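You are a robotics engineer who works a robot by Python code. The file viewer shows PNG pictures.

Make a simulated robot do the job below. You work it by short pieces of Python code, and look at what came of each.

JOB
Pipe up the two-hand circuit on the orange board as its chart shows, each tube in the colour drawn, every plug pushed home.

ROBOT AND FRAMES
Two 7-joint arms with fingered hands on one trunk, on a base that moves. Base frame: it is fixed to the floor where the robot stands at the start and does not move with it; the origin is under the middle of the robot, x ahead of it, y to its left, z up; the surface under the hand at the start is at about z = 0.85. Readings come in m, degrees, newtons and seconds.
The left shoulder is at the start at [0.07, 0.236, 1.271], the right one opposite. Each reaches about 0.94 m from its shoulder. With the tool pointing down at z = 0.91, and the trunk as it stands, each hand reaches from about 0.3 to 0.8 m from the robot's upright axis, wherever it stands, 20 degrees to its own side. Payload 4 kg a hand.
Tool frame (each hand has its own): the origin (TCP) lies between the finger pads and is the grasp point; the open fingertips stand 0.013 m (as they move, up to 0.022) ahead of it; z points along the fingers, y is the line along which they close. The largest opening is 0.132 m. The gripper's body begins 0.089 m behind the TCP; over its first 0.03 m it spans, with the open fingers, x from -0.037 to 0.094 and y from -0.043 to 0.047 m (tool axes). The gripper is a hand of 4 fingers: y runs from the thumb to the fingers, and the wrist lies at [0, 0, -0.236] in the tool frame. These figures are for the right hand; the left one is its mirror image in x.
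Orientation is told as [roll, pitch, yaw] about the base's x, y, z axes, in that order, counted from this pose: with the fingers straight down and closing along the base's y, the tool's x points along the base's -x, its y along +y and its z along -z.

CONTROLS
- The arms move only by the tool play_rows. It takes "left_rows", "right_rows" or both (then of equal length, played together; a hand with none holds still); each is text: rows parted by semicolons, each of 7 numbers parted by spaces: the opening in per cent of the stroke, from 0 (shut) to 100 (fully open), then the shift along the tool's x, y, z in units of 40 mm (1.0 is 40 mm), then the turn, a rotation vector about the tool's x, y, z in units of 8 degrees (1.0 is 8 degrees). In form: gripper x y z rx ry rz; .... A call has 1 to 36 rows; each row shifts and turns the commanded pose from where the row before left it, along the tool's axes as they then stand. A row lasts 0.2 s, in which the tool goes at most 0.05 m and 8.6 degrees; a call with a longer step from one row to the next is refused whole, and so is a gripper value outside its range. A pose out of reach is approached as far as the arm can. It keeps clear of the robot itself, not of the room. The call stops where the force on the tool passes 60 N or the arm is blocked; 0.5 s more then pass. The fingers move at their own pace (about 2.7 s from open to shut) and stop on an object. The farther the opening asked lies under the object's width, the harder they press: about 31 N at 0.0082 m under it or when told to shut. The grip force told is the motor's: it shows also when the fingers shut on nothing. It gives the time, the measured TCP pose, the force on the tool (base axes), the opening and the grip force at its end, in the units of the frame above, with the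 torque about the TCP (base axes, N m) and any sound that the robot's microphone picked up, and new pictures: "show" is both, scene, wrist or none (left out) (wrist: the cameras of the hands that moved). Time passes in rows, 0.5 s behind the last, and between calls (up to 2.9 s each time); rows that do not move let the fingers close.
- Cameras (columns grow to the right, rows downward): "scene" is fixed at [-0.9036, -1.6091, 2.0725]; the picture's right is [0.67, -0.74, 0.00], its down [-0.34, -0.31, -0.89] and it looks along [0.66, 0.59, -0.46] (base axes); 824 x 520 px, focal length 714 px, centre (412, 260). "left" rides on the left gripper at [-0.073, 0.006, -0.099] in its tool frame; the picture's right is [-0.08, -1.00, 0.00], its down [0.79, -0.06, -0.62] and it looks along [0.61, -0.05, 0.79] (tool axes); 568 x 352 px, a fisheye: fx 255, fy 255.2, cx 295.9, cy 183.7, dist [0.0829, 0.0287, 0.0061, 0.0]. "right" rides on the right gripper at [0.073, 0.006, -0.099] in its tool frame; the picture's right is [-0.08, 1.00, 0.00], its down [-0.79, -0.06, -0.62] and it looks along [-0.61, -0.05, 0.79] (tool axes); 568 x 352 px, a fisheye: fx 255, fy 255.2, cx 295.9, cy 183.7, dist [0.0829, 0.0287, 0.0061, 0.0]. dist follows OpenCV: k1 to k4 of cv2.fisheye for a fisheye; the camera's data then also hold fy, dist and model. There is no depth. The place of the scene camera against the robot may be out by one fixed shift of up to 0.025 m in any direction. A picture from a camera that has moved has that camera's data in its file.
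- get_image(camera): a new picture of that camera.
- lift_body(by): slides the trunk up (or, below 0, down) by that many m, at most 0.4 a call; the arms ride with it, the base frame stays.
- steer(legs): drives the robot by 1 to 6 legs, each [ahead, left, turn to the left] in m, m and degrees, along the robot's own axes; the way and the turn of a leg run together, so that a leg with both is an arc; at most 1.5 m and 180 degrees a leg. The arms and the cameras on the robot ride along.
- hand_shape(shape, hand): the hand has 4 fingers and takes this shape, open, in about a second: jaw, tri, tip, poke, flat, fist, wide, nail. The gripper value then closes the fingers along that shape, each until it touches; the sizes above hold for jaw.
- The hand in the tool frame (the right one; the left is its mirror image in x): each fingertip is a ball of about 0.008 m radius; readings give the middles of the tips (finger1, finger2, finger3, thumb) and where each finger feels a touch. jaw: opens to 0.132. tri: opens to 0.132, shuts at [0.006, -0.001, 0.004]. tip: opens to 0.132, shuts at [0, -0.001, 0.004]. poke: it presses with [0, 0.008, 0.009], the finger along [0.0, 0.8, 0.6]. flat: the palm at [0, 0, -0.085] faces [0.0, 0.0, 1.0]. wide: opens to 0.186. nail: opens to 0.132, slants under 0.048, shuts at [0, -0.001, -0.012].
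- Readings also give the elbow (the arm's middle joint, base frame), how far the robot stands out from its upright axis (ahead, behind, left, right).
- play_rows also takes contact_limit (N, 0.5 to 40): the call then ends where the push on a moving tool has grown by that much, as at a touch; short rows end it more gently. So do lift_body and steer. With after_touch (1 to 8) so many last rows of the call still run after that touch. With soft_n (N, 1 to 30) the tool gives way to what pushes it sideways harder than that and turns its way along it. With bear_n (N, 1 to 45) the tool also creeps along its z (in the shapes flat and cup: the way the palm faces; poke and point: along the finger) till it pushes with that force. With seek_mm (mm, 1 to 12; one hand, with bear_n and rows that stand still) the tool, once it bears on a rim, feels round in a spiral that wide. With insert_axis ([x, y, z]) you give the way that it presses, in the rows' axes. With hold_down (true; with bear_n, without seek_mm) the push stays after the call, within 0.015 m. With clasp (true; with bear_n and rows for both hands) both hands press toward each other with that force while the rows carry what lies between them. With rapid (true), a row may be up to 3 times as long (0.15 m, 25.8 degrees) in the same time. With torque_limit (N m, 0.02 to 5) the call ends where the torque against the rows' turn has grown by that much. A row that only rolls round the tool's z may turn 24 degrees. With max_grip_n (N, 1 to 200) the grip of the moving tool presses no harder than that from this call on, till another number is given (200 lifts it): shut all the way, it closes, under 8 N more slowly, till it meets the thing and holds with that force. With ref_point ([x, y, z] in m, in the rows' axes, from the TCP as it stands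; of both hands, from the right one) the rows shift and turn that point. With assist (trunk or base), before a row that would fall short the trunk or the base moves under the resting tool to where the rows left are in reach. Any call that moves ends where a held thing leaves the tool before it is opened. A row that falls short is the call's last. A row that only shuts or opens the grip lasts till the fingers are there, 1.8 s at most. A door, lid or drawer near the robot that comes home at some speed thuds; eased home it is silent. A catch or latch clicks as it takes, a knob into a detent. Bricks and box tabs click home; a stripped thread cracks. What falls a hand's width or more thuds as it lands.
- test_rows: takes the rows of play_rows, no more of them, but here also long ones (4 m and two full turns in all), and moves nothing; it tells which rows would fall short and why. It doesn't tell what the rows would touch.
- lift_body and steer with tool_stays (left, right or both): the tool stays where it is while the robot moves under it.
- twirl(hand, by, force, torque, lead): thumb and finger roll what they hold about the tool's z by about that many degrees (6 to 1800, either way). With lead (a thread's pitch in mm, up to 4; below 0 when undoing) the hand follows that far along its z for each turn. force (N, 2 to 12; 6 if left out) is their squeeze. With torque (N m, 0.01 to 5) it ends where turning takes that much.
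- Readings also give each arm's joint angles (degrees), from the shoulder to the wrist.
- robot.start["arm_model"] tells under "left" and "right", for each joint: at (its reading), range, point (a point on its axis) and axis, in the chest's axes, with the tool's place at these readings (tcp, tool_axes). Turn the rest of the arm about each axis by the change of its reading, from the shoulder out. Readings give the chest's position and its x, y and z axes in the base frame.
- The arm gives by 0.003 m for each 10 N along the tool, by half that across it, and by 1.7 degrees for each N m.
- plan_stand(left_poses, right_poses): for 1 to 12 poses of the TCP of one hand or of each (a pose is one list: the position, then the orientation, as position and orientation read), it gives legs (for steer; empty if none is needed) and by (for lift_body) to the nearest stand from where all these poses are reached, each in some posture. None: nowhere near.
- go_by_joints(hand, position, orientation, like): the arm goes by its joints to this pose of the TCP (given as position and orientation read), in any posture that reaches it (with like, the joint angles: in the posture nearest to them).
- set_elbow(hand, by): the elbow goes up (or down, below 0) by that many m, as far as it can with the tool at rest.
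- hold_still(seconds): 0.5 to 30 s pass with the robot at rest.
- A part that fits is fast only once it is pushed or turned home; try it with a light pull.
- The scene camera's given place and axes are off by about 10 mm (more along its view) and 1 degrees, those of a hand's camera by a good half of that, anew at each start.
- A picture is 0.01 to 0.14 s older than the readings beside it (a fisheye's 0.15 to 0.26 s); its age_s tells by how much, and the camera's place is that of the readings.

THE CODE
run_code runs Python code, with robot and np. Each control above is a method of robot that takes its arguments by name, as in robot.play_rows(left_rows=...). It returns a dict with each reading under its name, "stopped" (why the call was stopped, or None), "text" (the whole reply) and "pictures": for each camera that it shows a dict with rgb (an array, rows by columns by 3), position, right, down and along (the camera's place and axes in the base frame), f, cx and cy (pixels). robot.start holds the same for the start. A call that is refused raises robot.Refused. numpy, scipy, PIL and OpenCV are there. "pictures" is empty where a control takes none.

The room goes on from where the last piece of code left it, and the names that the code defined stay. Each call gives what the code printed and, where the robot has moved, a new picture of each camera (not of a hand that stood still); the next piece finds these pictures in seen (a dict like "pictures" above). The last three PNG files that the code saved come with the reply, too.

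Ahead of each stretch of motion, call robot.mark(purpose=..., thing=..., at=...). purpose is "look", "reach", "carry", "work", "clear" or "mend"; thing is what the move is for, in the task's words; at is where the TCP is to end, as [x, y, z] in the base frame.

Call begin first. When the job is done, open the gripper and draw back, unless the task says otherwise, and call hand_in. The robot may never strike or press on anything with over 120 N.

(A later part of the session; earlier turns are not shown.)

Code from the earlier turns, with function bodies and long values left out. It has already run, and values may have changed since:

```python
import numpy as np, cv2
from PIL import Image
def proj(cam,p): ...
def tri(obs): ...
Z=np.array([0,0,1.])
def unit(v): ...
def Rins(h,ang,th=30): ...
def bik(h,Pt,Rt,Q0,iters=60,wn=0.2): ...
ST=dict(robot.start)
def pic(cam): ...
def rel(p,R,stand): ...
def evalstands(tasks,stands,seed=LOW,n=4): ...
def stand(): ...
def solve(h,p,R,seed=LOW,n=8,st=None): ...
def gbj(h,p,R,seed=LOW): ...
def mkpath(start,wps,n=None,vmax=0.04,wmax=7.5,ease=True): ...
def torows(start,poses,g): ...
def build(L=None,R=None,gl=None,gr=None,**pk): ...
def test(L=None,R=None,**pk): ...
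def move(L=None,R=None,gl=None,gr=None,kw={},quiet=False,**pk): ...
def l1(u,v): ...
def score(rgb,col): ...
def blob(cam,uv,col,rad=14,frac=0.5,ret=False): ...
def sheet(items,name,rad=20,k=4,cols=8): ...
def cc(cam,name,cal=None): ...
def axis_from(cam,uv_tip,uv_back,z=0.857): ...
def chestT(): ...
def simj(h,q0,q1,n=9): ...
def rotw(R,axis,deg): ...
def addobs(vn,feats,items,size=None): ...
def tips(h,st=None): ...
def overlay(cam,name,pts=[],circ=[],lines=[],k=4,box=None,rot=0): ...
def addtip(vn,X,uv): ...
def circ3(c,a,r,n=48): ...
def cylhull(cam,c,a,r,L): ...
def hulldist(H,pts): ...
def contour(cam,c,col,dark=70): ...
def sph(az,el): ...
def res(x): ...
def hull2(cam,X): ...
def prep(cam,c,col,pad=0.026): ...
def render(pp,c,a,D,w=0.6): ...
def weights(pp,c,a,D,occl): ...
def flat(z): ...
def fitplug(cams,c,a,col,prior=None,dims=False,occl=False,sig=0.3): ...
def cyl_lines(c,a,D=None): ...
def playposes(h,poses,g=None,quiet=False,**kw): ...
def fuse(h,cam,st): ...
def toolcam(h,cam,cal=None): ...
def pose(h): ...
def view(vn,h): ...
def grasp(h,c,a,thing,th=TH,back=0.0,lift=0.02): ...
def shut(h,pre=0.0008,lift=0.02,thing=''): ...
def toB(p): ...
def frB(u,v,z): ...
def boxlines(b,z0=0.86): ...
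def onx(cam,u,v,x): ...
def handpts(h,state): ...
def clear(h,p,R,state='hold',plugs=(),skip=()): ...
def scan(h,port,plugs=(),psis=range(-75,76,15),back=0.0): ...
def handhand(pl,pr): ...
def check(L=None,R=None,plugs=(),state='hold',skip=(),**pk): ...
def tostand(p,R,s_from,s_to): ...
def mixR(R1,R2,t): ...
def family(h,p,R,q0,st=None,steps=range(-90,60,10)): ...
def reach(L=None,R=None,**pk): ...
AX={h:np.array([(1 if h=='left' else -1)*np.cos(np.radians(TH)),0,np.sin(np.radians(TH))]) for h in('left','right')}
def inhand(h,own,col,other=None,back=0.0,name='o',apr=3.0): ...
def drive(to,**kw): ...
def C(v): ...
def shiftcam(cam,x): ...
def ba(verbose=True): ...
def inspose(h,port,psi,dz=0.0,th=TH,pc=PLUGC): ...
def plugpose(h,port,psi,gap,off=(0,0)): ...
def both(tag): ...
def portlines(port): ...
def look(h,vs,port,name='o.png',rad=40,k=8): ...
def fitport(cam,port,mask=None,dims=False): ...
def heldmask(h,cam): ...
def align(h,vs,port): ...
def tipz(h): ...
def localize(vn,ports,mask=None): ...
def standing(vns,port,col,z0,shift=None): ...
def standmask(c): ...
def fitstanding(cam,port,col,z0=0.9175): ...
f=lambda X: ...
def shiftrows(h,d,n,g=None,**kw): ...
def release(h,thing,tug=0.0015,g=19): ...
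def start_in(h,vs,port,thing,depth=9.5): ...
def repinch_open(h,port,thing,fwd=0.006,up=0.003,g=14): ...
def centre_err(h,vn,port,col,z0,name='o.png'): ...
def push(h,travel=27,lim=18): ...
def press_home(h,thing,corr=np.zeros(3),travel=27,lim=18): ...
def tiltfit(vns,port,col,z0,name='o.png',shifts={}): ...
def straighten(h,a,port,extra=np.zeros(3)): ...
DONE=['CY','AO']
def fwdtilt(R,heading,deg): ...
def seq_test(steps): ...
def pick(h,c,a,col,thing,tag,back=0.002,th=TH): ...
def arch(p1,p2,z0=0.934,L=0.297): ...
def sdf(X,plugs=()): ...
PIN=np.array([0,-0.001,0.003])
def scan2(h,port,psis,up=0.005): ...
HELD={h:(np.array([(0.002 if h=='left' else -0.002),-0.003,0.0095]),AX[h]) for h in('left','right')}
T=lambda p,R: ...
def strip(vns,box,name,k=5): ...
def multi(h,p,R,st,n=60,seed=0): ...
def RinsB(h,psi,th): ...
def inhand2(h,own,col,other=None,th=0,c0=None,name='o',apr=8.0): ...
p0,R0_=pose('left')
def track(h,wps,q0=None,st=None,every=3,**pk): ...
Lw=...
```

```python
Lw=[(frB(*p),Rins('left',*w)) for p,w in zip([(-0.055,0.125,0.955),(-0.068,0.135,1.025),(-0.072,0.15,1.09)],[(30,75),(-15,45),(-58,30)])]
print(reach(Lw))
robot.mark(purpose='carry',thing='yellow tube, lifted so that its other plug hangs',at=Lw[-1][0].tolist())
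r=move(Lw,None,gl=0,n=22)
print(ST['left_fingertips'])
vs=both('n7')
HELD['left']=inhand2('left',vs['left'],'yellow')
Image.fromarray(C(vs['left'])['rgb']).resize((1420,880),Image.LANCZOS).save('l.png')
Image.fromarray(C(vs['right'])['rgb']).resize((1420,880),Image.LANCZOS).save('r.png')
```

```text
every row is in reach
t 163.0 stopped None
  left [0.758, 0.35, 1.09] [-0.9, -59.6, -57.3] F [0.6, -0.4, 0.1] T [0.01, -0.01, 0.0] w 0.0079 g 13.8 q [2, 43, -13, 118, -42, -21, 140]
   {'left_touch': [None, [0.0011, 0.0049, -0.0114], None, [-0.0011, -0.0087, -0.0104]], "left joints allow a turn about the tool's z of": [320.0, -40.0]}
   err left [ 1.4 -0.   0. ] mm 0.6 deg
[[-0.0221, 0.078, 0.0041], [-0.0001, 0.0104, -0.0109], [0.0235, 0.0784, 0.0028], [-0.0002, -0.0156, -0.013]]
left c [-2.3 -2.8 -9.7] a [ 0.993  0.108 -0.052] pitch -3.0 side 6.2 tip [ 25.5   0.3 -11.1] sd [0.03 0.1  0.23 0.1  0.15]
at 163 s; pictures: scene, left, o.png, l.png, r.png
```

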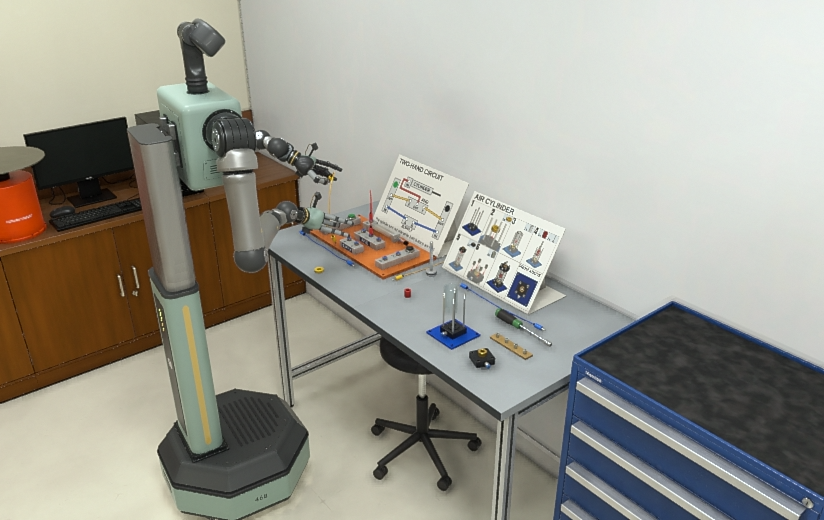

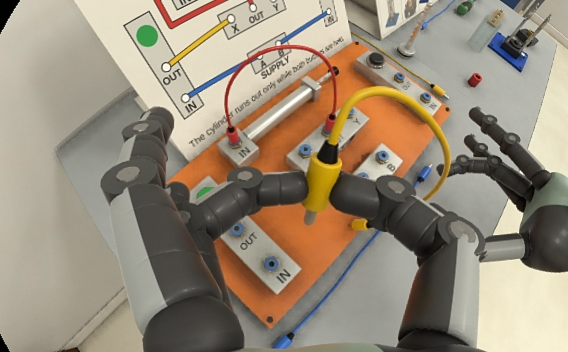

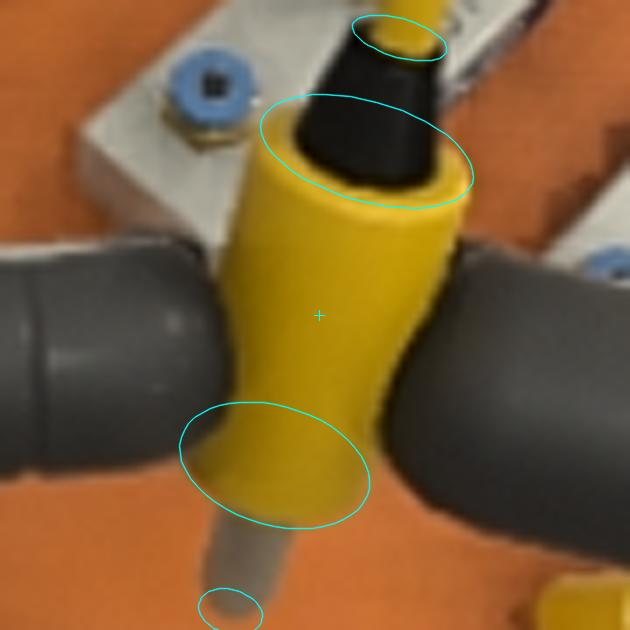

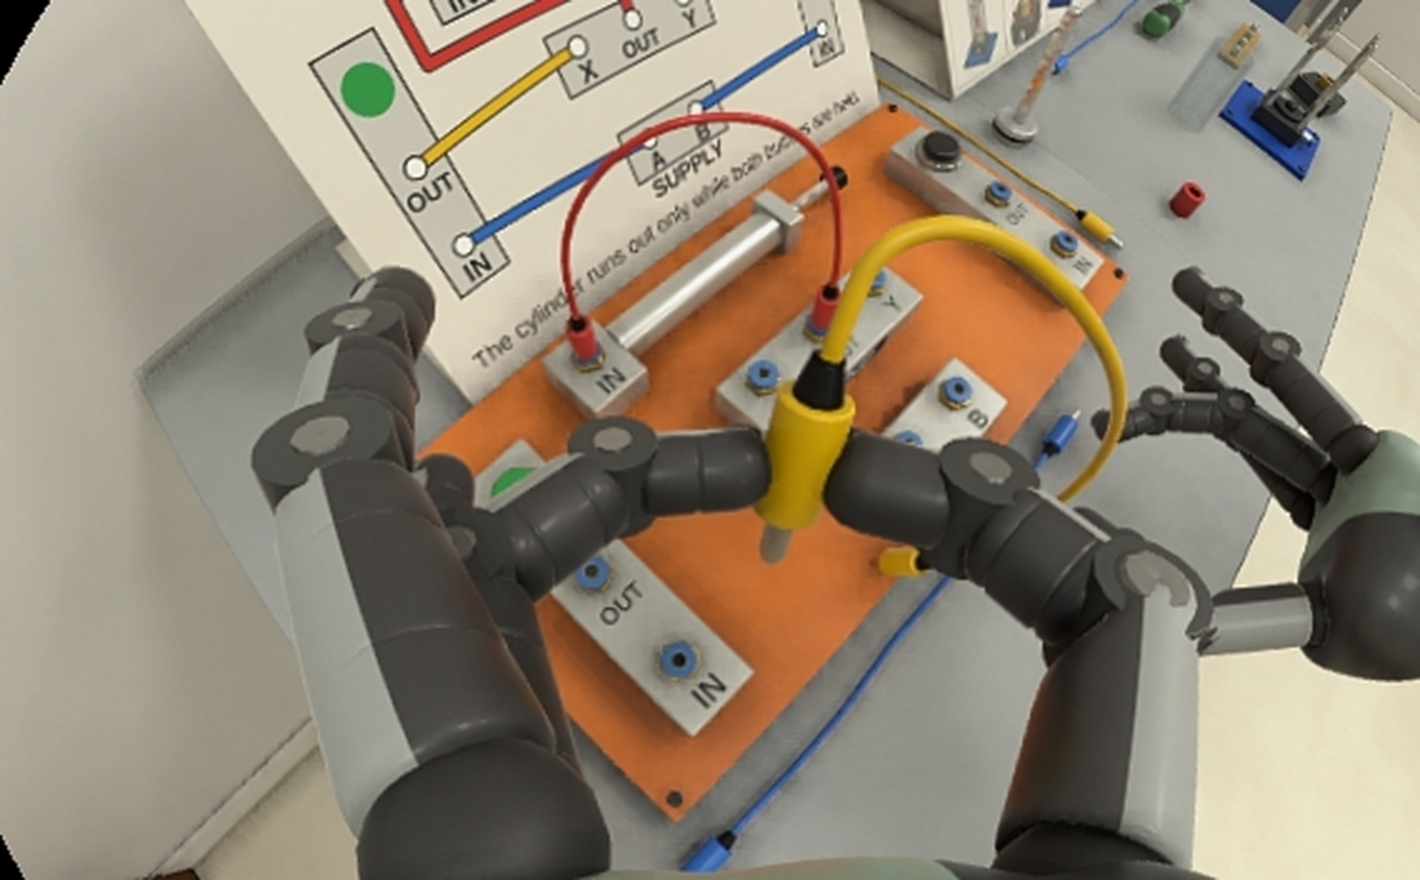

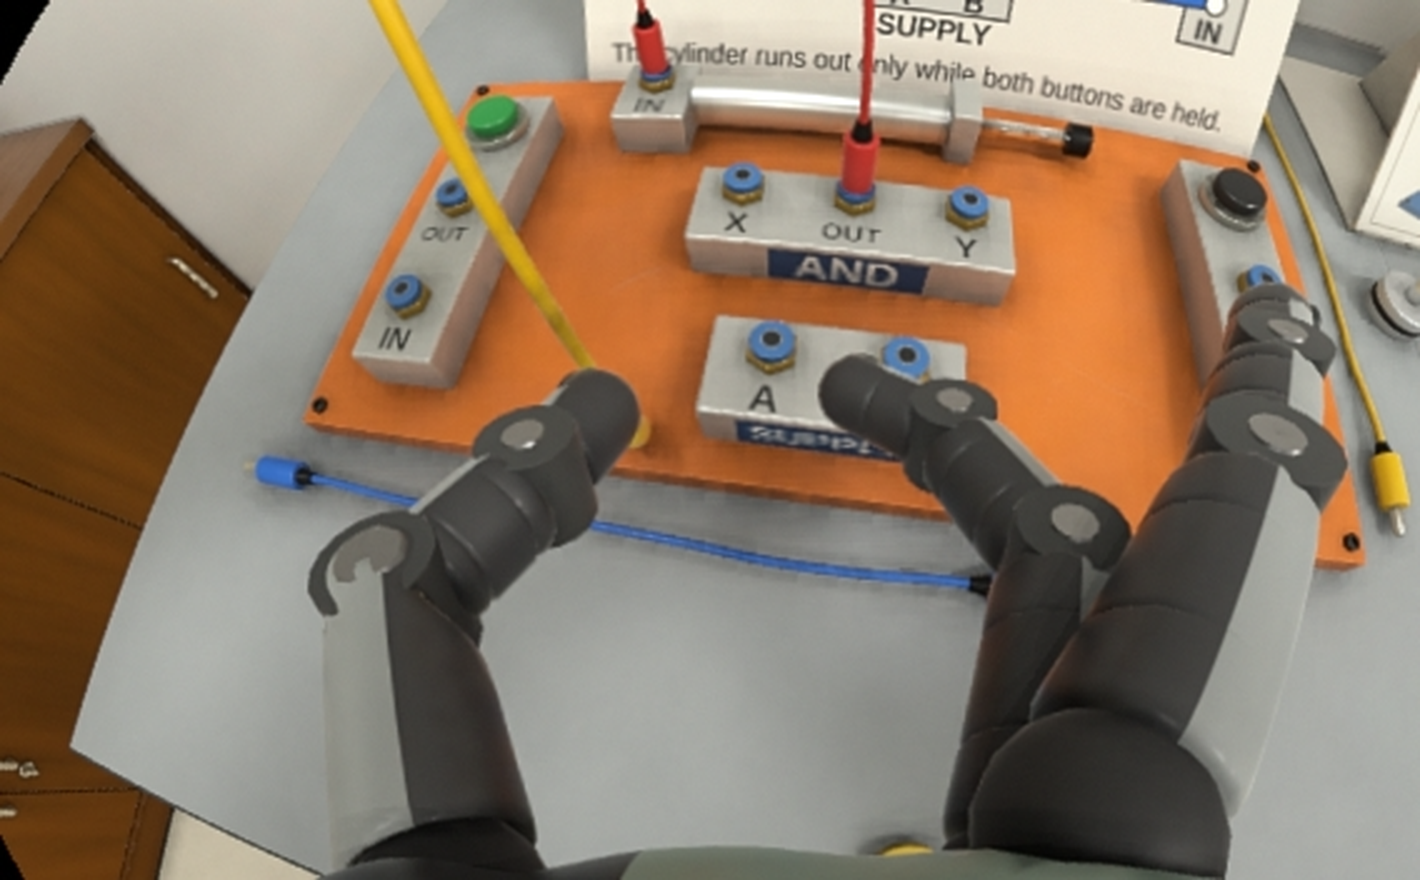

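```python
cl,cr=C(vs['left']),C(vs['right'])
f=lambda u,v:(u/2.5-0.3,v/2.5-0.3)
p,e=tri([(cl,*f(898,562)),(cr,*f(625,420))]);print(toB(p),e)
# tube: for points in the right picture find the nearest crossing with the curve in the left picture
curveL=np.array([(835,340),(860,280),(900,237),(960,227),(1020,250),(1080,300),(1112,360),(1118,410),(1100,465),(1065,497)],float)
curveR=np.array([(385,0),(430,100),(480,200),(540,300),(585,365)],float)
from scipy.interpolate import interp1d
cL=interp1d(np.arange(len(curveL)),curveL,axis=0,kind='cubic')(np.linspace(0,len(curveL)-1,200))
for uv in curveR:
    best=min(((np.abs(tri([(cl,*f(*q)),(cr,*f(*uv))])[1]).sum(),i) for i,q in enumerate(cL)))
    print(uv,cL[best[1]].round(),round(best[0],1),toB(tri([(cl,*f(*cL[best[1]])),(cr,*f(*uv))])[0]).round(3))
```

```text
[-0.1223  0.0755  0.8916] [[-0.1, -0.6], [-0.6, 0.6]]
[385.   0.] [1108.  448.] 0.0 [-0.134  0.072  1.06 ]
[430. 100.] [1097.  470.] 0.8 [-0.139  0.069  1.045]
[480. 200.] [1076.  493.] 0.0 [-0.143  0.066  1.025]
[540. 300.] [1067.  497.] 10.0 [-0.148  0.058  1.006]
[585. 365.] [1067.  497.] 16.1 [-0.152  0.05   0.993]
at 163 s; pictures: none, as the robot has not moved
```

```python
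Lw=[(frB(-0.06,0.148,1.13),Rins('left',-58,30)),(frB(-0.028,0.135,1.168),Rins('left',-58,30))]
print(reach(Lw))
robot.mark(purpose='carry',thing='yellow tube, lifted so that its other plug hangs',at=Lw[-1][0].tolist())
r=move(Lw,None,gl=0,n=8)
vs=both('n8')
Image.fromarray(C(vs['left'])['rgb']).resize((1420,880),Image.LANCZOS).save('l.png')
Image.fromarray(C(vs['right'])['rgb']).resize((1420,880),Image.LANCZOS).save('r.png')
Image.fromarray(r['pictures']['right']['rgb']).save('r0.png') if 'right' in r['pictures'] else None
```

```text
every row is in reach
t 165.7 stopped None
  left [0.7975, 0.3298, 1.168] [0.0, -60.0, -58.2] F [-0.2, 1.1, 0.2] T [0.03, -0.03, 0.0] w 0.0079 g 13.8 q [18, 43, -14, 118, -54, -23, 153]
   {'left_touch': [None, [0.0013, 0.0045, -0.0115], None, [-0.0011, -0.009, -0.0094]], "left joints allow a turn about the tool's z of": [340.0, -20.0]}
   err left [-0.1  1.5  0. ] mm 0.2 deg
at 167 s; pictures: scene, left, l.png, r.png
```

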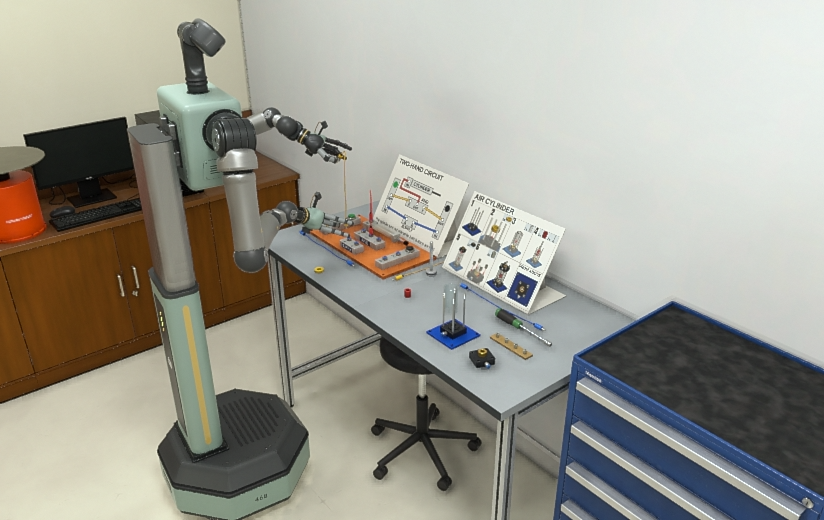

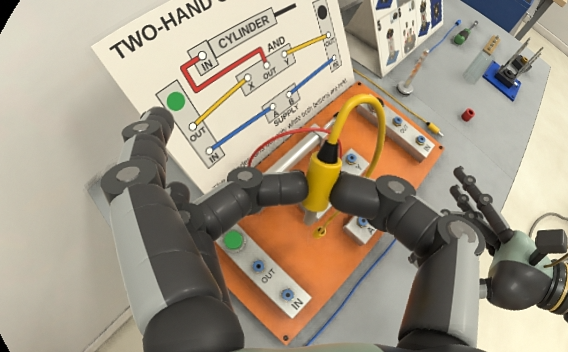

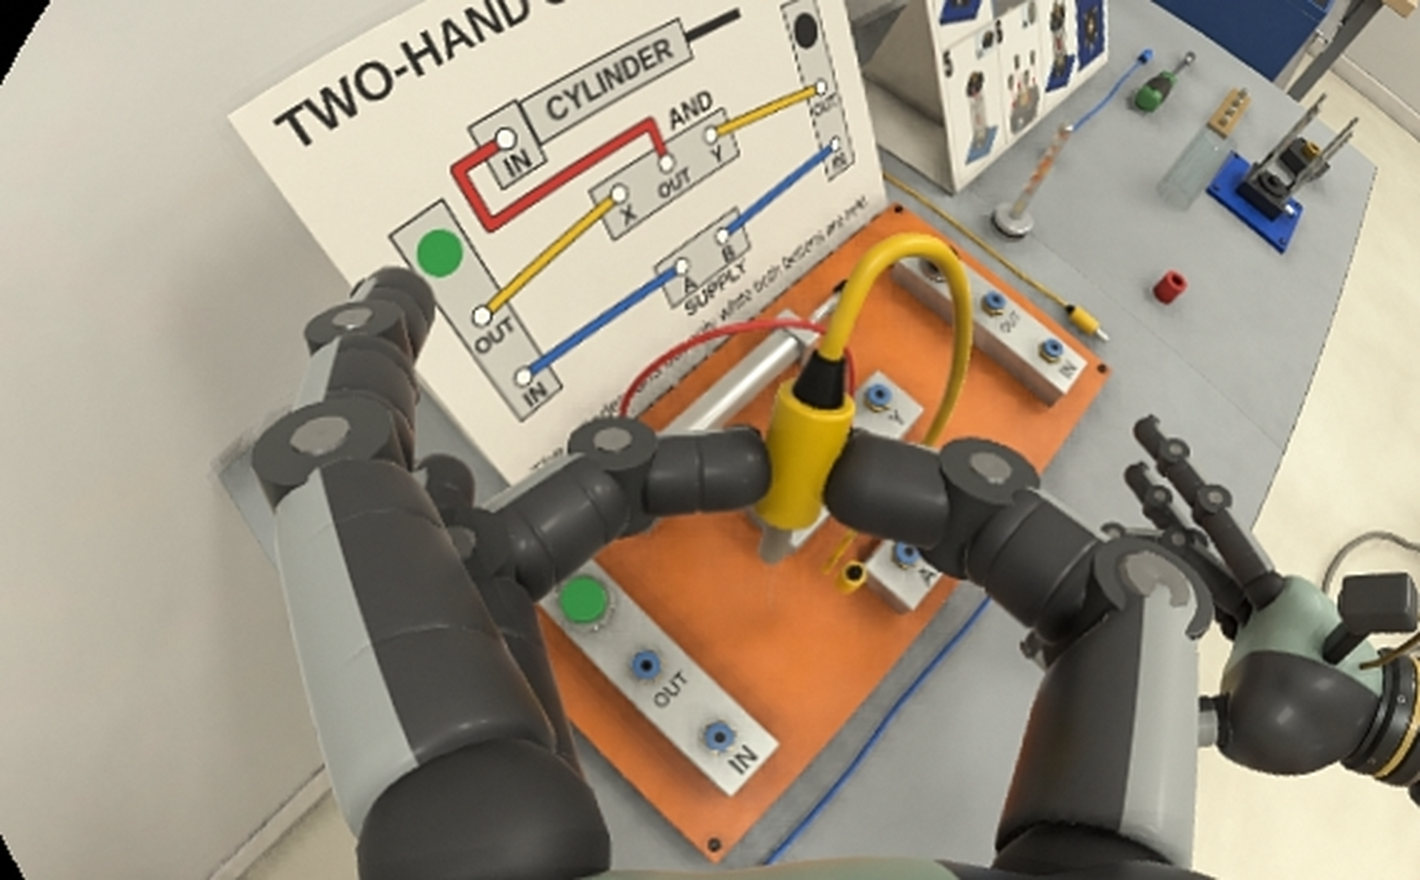

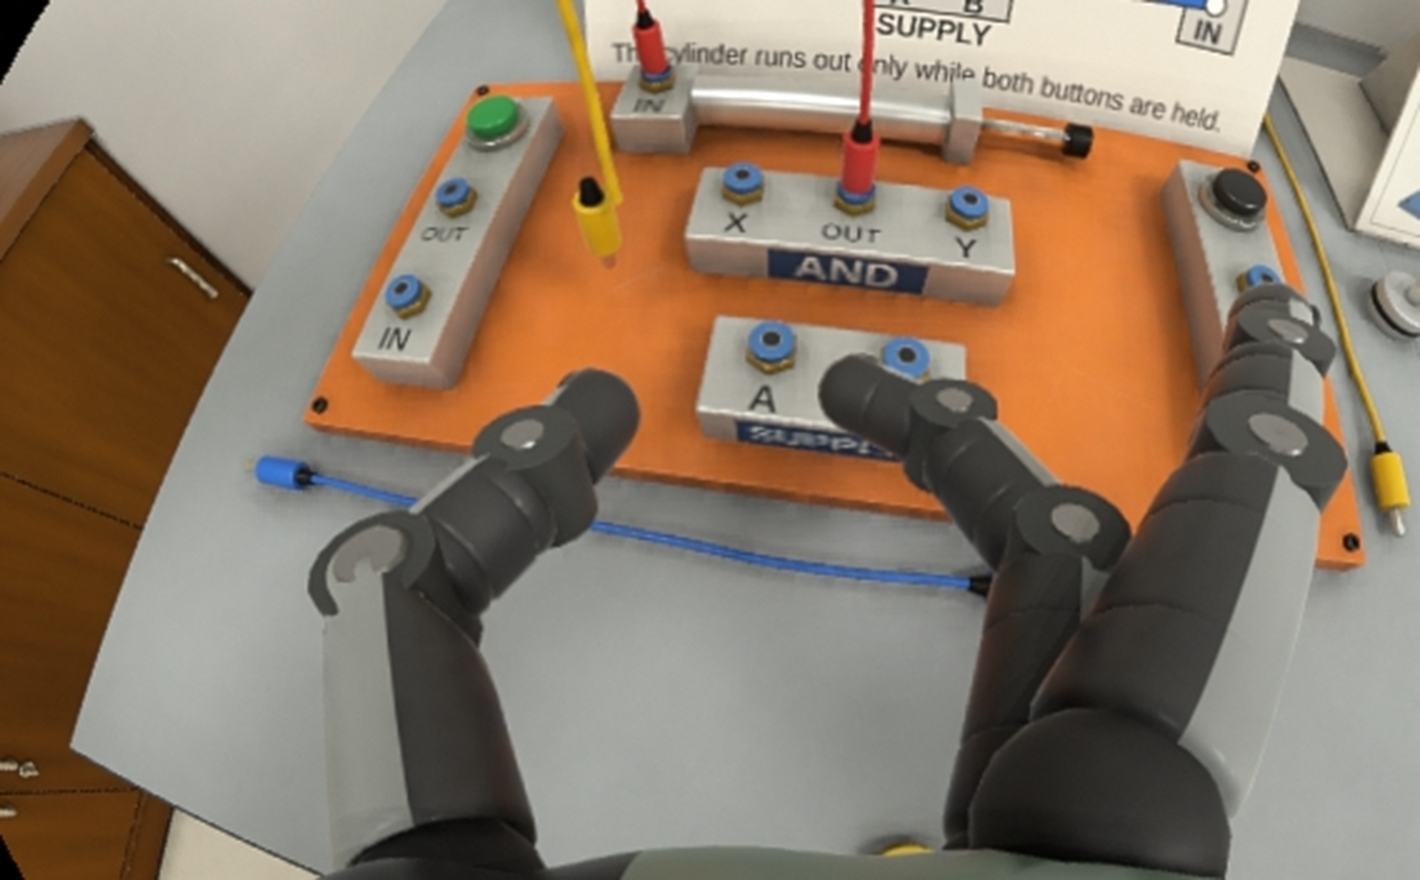

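```python
tiles=[]
for i in range(10):
    g=robot.get_image(camera='right');p=g['pictures']['right']
    print(g.get('taken'),p.get('age_s'))
    tiles.append(cv2.resize(p['rgb'][20:150,190:310],None,fx=2.5,fy=2.5,interpolation=cv2.INTER_CUBIC))
Image.fromarray(np.vstack([np.hstack(tiles[:5]),np.hstack(tiles[5:])])).save('o.png')
```

```text
0.182
 0.187
 0.187
 0.187
 0.187
 0.187
 0.187
 0.187
 0.187
 0.187
at 172 s; pictures: o.png
```

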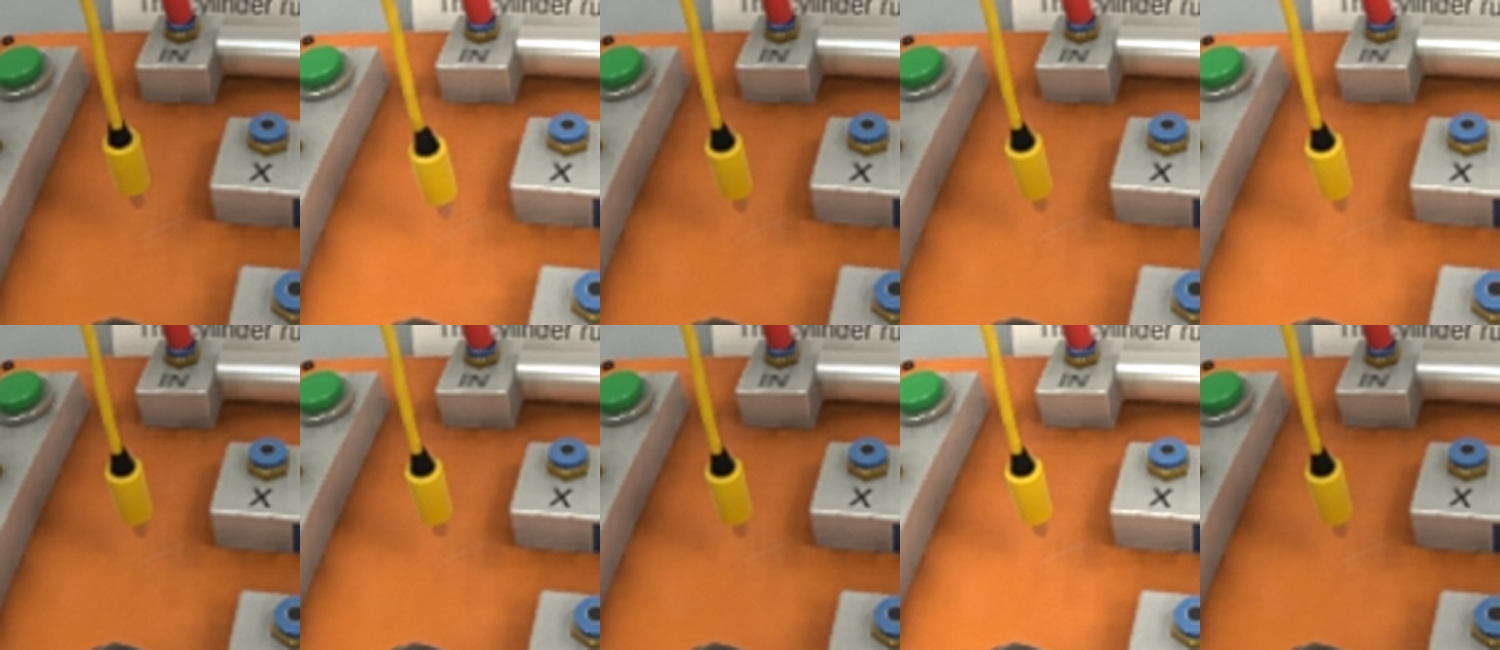

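```python
vs=both('n9');cl,cr=C(vs['left']),C(vs['right'])
shl=localize(vs['left'],['gIN','gOUT','Y']);shr=localize(vs['right'],['A','X','Y'])
cl=shiftcam(cl,shr-shl) if False else dict(cl,position=cl['position']+shr-shl)
ul=blob(cl,(338,226),'yellow',rad=8);ur=blob(cr,(242,90),'yellow',rad=10);print(ul,ur)
p,e=tri([(cl,*ul),(cr,*ur)]);print(toB(p),e)
ch,ah,D,sd=fitplug([cl,cr],p,-Z,'yellow',prior=lambda c,a:a[:2]/0.2,occl=True);print(toB(ch),ah,sd)
def show(cams,c,a,name='o.png',rad=30,k=10):
    tiles=[]
    for cm in cams:
        u,v=proj(cm,c).round().astype(int);u=int(np.clip(u,rad,568-rad));v=int(np.clip(v,rad,352-rad));overlay(cm,'tmp.jpg',[],[],cyl_lines(c,a),box=(u-rad,v-rad,u+rad,v+rad),k=k);tiles.append(np.array(Image.open('tmp.jpg')))
    Image.fromarray(np.hstack(tiles)).save(name)
show([cl,cr],ch,ah)
```

```text
port shifts {'gIN': [-0.5, -2.7], 'gOUT': [-0.4, -2.3], 'Y': [-0.1, -2.6]}
port shifts {'A': [-0.0, 0.1], 'X': [0.4, 0.4], 'Y': [-0.1, -1.2]}
[331.9799 221.1785] [242.1393  88.5612]
[-0.0555  0.0819  0.9339] [[-0.1, 6.7], [8.3, -6.4]]
[-0.0525  0.0911  0.9257] [ 0.1071  0.4218 -0.9003] [0.0905 0.0639 0.1276 0.1842 0.1508]
at 172 s; pictures: o.png
```

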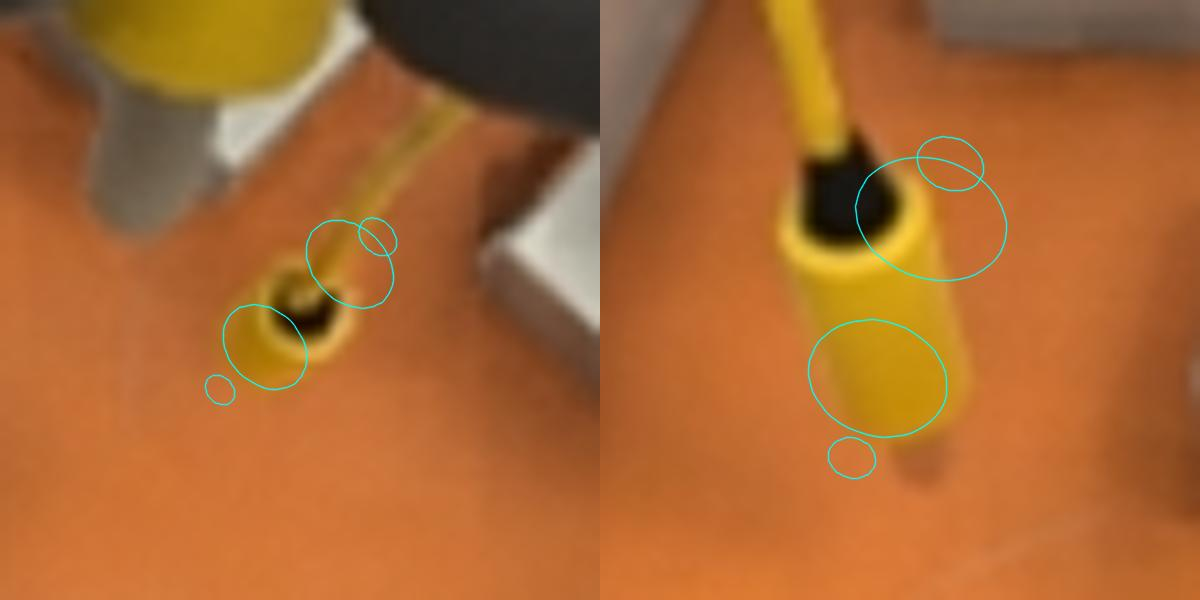

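```python
ol=proj(cl,ch).round()-30;orr=proj(cr,ch).round()-30
p,e=tri([(cl,*(ol+[30.5-.45,31.2-.45])),(cr,*(orr+[25.0-.45,21.5-.45]))]);print(toB(p),e)
ch,ah,D,sd=fitplug([cl,cr],p-0.014*Z,-Z,'yellow',prior=lambda c,a:a[:2]/0.05,occl=True);print(toB(ch),ah,sd)
show([cl,cr],ch,ah)
```

```text
[-0.0526  0.0942  0.9365] [[0.0, -0.4], [-0.6, 0.4]]
[-0.0519  0.0942  0.9251] [ 0.0158  0.0528 -0.9985] [0.0988 0.0584 0.1371 0.1663 0.1815]
at 172 s; pictures: o.png
```

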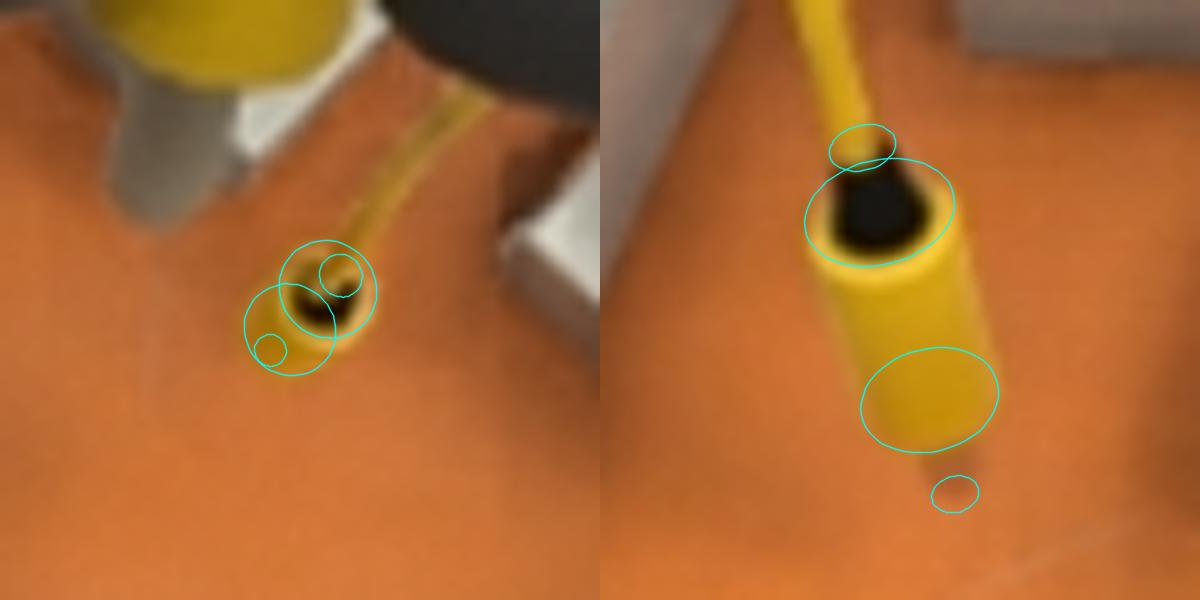

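```python
for psi in (-12,0,8,15):
    R=RinsB('right',psi,25);p=ch+0.005*Z-R@PIN
    print(psi,clear('right',p,R,'open',DONE)[:2],clear('right',p,R,'hold',DONE)[:2])
R=RinsB('right',3,25);p=ch+0.0045*Z-R@PIN;fw=unit(np.r_[R[:2,2],0])
Rw=[(p-0.045*fw+0.018*Z,R),(p,R)]
check(None,Rw,plugs=DONE,state='open')
robot.mark(purpose='reach',thing='hanging plug of the yellow tube',at=p.tolist())
r=move(None,Rw,gr=22,n=8)
vs=both('n10');cl,cr=C(vs['left']),C(vs['right'])
Image.fromarray(cr['rgb']).resize((1420,880),Image.LANCZOS).save('r.png')
```

```text
-12 [(14.2, 'B', 'sp-1'), (15.1, 'A', 'sp-1')] [(1.3, 'A', 'sp-1'), (12.7, 'SUP', 'sp-1')]
0 [(10.1, 'B', 'sp-1'), (15.3, 'A', 'sp-1')] [(6.1, 'A', 'sp-1'), (13.4, 'SUP', 'sp-1')]
8 [(15.5, 'B', 'sp-1'), (17.3, 'A', 'sp-1')] [(9.5, 'A', 'sp-1'), (17.2, 'SUP', 'sp-1')]
15 [(18.4, 'redarch', 'sp+1'), (19.7, 'A', 'sp-1')] [(12.9, 'A', 'sp-1'), (14.3, 'AND', 'sp-1')]
0 d 0.239 el [85, 87] (150, 'th', 'cam') [(77.6, 'SUP', 'sp-1')]
1 d 0.232 el [85, 88] (131, 'th', 'cam') [(56.8, 'SUP', 'sp-1')]
2 d 0.232 el [85, 89] (122, 'th', 'cam') [(35.7, 'B', 'sp-1')]
3 d 0.237 el [85, 90] (119, 'th', 'cam') [(14.1, 'B', 'sp-1')]
4 d 0.241 el [85, 90] (119, 'th', 'cam') [(11.3, 'B', 'sp-1')]
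every row is in reach
t 175.1 stopped None
  right [0.7626, 0.2896, 0.9281] [-0.2, 65.0, 173.8] F [-0.7, 0.2, 0.2] T [-0.02, -0.01, -0.01] w 0.0273 g 0.1 q [5, -6, -53, 75, 42, -20, 96]
   {'left_touch': [None, [0.0009, 0.0043, -0.0113], None, [-0.0012, -0.0089, -0.0092]], "right joints allow a turn about the tool's z of": [10.0, -360.0]}
   err right [-2.2 -1.5 -2.8] mm 0.1 deg
at 175 s; pictures: scene, right, r.png
```

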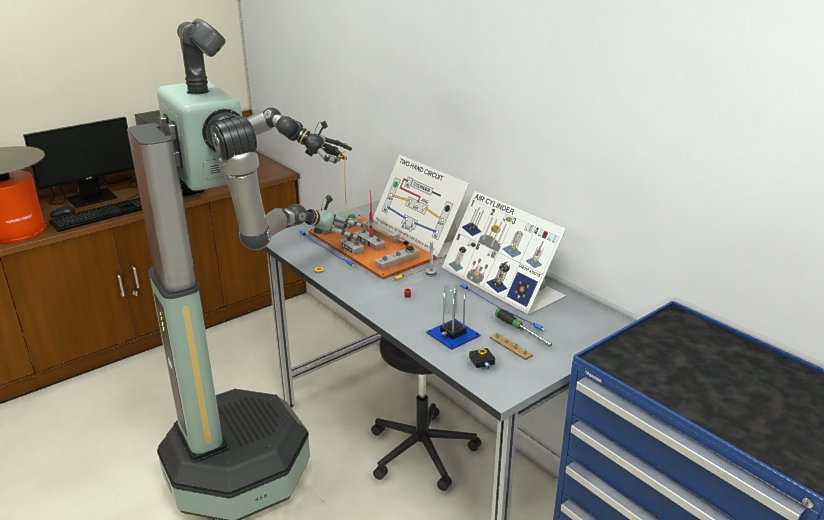

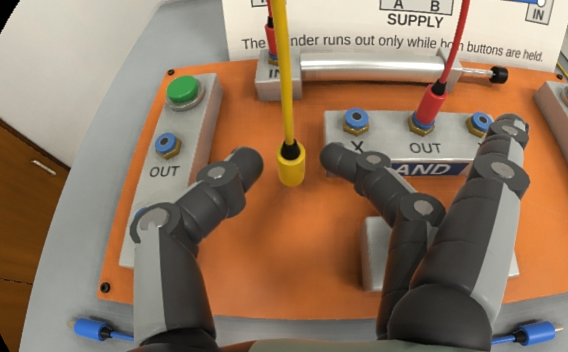

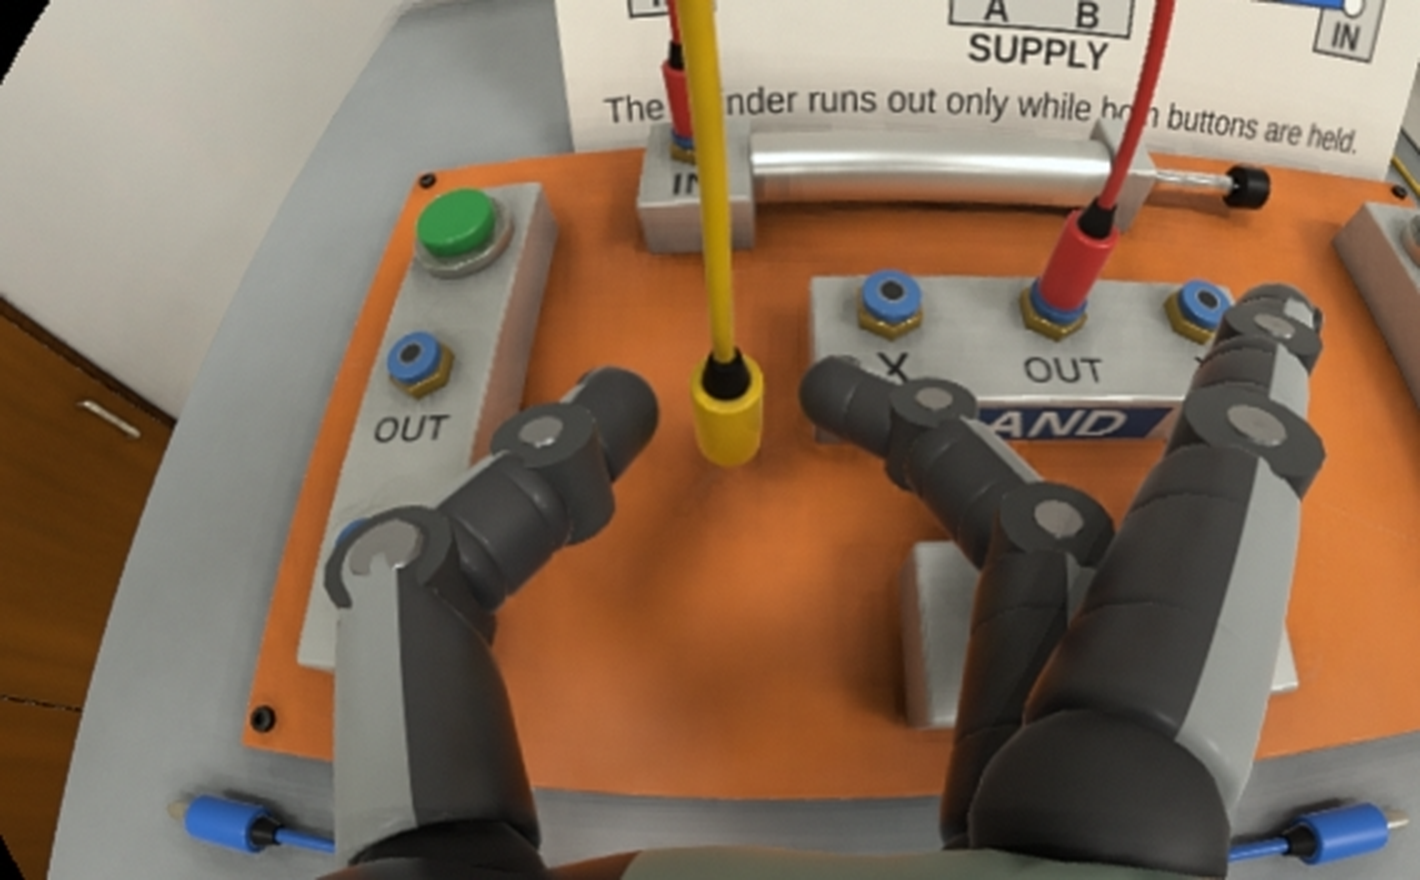

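```python
vs=both('n11');cl,cr=C(vs['left']),C(vs['right'])
def rel_cams(vs,h,portsO,portsH):
    o='left' if h=='right' else 'right'
    so=localize(vs[o],portsO);sh_=localize(vs[h],portsH);co_=C(vs[o])
    return C(vs[h]),dict(co_,position=co_['position']+sh_-so)
cr,cl=rel_cams(vs,'right',['gIN','gOUT','Y'],['gOUT','X'])
ch2,ah2,D,sd=fitplug([cr,cl],ch,ah,'yellow',prior=lambda c,a:a[:2]/0.05,occl=True)
def pinch_err(h,cam,c,a):
    pt,Rt=cam['tool'];ft=cam['ft']@Rt.T+pt;mid=(ft[1]+ft[3])/2;fw=unit(np.r_[Rt[:2,2],0])
    ap=c+a*(c[2]-mid[2]);e=np.array([(ap-mid)@fw,(ap-mid)@Rt[:,1],(c-mid)[2]])
    print('plug-mid fwd,side,z',(e*1000).round(1),'tilt',np.degrees([-a@fw,-a@Rt[:,1]]).round(1));return e,fw,ft
print(toB(ch2),ah2);e,fw,ft=pinch_err('right',cr,ch2,ah2)
c3,a3,D,sd=fitplug([cr],ch2,ah2,'yellow',prior=lambda c,a:np.r_[a[:2]/0.05,(c[2]-ch[2])/0.002],occl=True);pinch_err('right',cr,c3,a3)
tiles=[]
for cm in (cr,cl):
    u,v=proj(cm,ch2).round().astype(int);overlay(cm,'tmp.jpg',[],[(t,0.008) for t in ft[[1,3]]],cyl_lines(ch2,ah2),box=(u-60,v-45,u+60,v+45),k=6);tiles.append(np.array(Image.open('tmp.jpg')))
Image.fromarray(np.hstack(tiles)).save('o.png')
```

```text
port shifts {'gIN': [-0.6, -2.9], 'gOUT': [-0.3, -2.3], 'Y': [-0.1, -2.7]}
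port shifts {'gOUT': [-1.2, -0.6], 'X': [-1.0, -0.5]}
[-0.052   0.0927  0.9229] [ 0.0332  0.0557 -0.9979]
plug-mid fwd,side,z [-0.9 -0.1 -3.6] tilt [-1.6  3.3]
plug-mid fwd,side,z [-0.4 -0.1 -4.4] tilt [-1.1  3.1]
at 175 s; pictures: o.png
```

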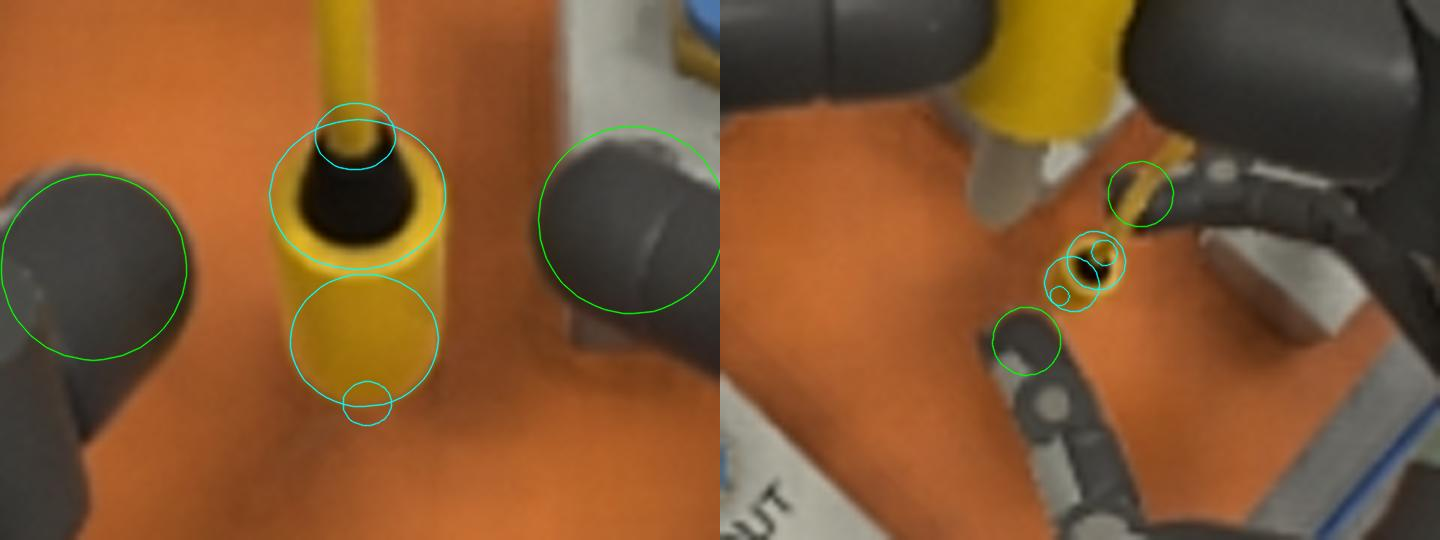

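```python
p0,R0_=pose('right');q=(p0+0.0012*Z+0.0003*fw,R0_)
r=playposes('right',[q]*5,g=[22,0,0,0,0])
print(ST['right_fingertips'],r.get('right_touch'),ST['left_finger_force'])
vs=both('n12')
HELD['right']=inhand2('right',vs['right'],'yellow',th=25,c0=PIN+AX['right']*0.005,apr=4)
```

```text
t 177.7 stopped None
  right [0.7645, 0.2897, 0.9311] [-0.2, 65.0, 173.8] F [0.3, 0.4, -0.3] T [0.0, -0.04, -0.02] w 0.0106 g 30.9 q [5, -6, -53, 75, 42, -20, 96]
   {'left_mean force': [0.19, -0.14, -0.58], 'left_touch': [None, [0.0013, 0.0055, -0.0107], None, [-0.0013, -0.0085, -0.0097]], 'right_mean force': [0.06, 0.4, -0.1], 'right_touch': [None, [0.0001, 0.0074, 0.0041], None, [-0.0004, -0.0065, 0.0022]], "right joints allow a turn about the tool's z of": [10.0, -360.0]}
[[0.0228, 0.0783, 0.0034], [-0.0002, 0.0126, 0.0045], [-0.0241, 0.0839, 0.0012], [-0.001, -0.013, 0.002]] [None, [0.0001, 0.0074, 0.0041], None, [-0.0004, -0.0065, 0.0022]] 13.9
right c [-8.7 -1.  10.9] a [-0.907 -0.057  0.418] pitch 24.7 side -3.2 tip [-34.1  -2.6  22.6] sd [0.21 0.03 0.37 0.12 0.08]
at 178 s; pictures: scene, right, o.png
```

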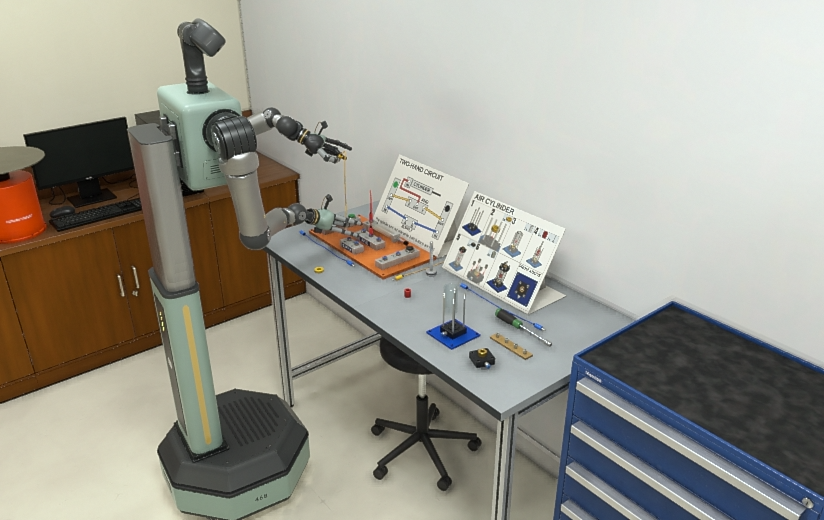

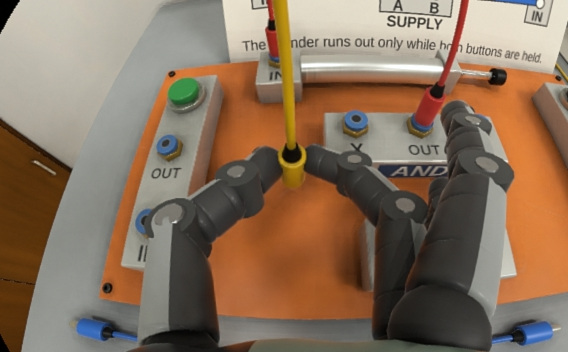

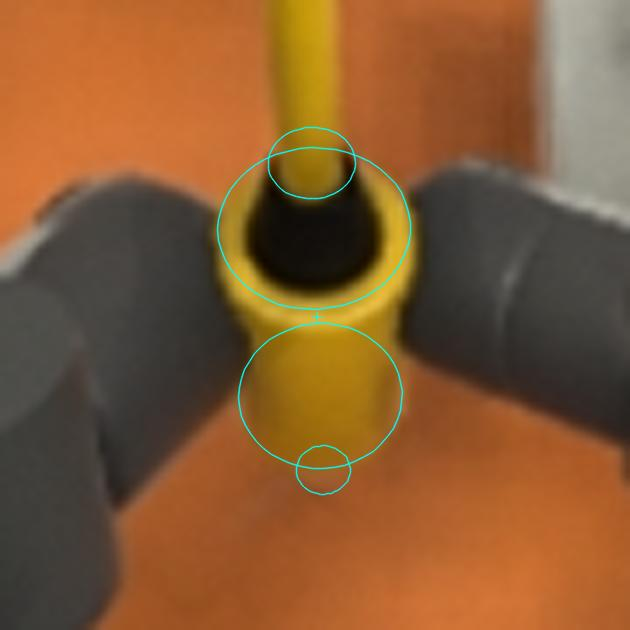

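```python
def touchmid(h):
    t=ST[h+'_touch'];return (np.array(t[1])+np.array(t[3]))/2
def inhand3(h,own,col,th,other=None,back=0.005,name='o',apr=4.0,tm=None):
    cam=C(own);pt,Rt=cam['tool'];s=1 if h=='left' else -1
    ax=np.array([s*np.cos(np.radians(th)),0,np.sin(np.radians(th))]);tm=touchmid(h) if tm is None else tm
    def prior(c,a):
        ct=Rt.T@(c-pt);at=Rt.T@a;k=(ct-tm)@at;d=ct-k*at-tm
        return np.r_[d/[0.00007,0.002,0.00007],(k-back)/0.005,(at-ax)/np.radians(apr)]
    cams=[cam]+([other] if other is not None else [])
    c,a,D,sd=fitplug(cams,pt+Rt@(tm+ax*back),Rt@ax,col,prior=prior,occl=True)
    ct=Rt.T@(c-pt);at=Rt.T@a;print(h,'c',(ct*1000).round(1),'below pinch',round((ct-tm)@at*1000,1),'pitch',np.degrees(np.arcsin(at[2])).round(1),'side',np.degrees(np.arcsin(at[1])).round(1),'tip',((ct+at*0.028)*1000).round(1))
    show(cams,c,a,name+'.png',rad=40,k=8)
    return ct,at
HELD['right']=inhand3('right',vs['right'],'yellow',25)
HL=inhand3('left',vs['left'],'yellow',0,back=-0.002,name='o2',apr=8)
```

```text
right c [-5.2 -0.8  6. ] below pinch 5.9 pitch 27.2 side -3.4 tip [-30.1  -2.4  18.8]
left c [-2.6 -2.7 -9.9] below pinch -2.8 pitch -4.3 side 6.5 tip [ 25.1   0.5 -12. ]
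at 178 s; pictures: o.png, o2.png
```

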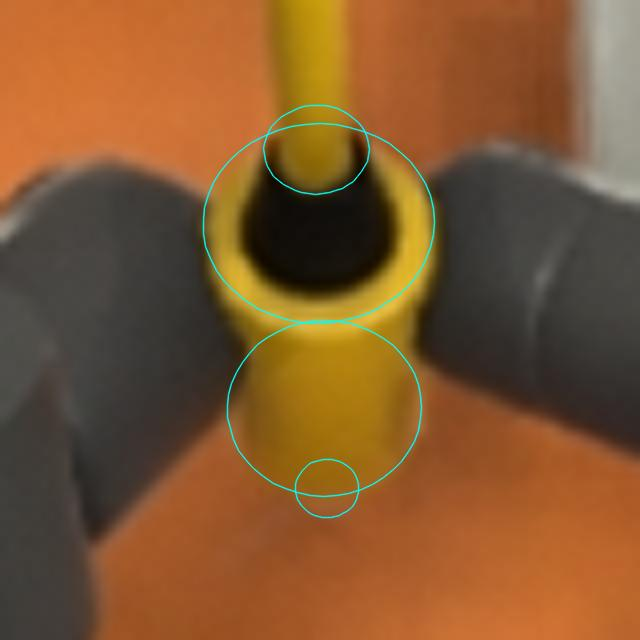

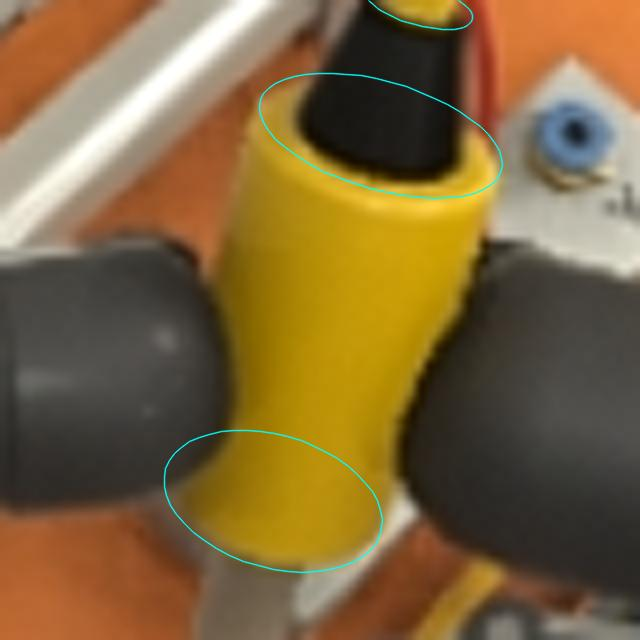

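```python
def toolgrid(cam,tool,name,box,k,ys=(0,)):
    pt,Rt=tool;L_=[]
    for x in (-0.03,-0.05,-0.07): L_.append([pt+Rt@np.array([x,ys[0],z]) for z in np.linspace(-0.08,-0.24,9)])
    for z in (-0.08,-0.12,-0.16,-0.2,-0.24): L_.append([pt+Rt@np.array([x,ys[0],z]) for x in np.linspace(0,-0.07,8)])
    overlay(cam,name,[],[],L_,box=box,k=k)
scn=view('sc1','scene')
pt,Rt=pose('right');u,v=proj(scn,pt+Rt@[0,0,-0.14]).round().astype(int)
toolgrid(scn,(pt,Rt),'o.png',(u-45,v-30,u+45,v+35),14)
Image.fromarray(C('Rn3')['rgb'][0:176,60:340]).resize((1400,880),Image.LANCZOS).save('o2.png')
Image.fromarray(C('Ln7')['rgb'][100:352,400:568]).resize((840,1260),Image.LANCZOS).save('o3.png')
```

```text
at 178 s; pictures: o.png, o2.png, o3.png
```

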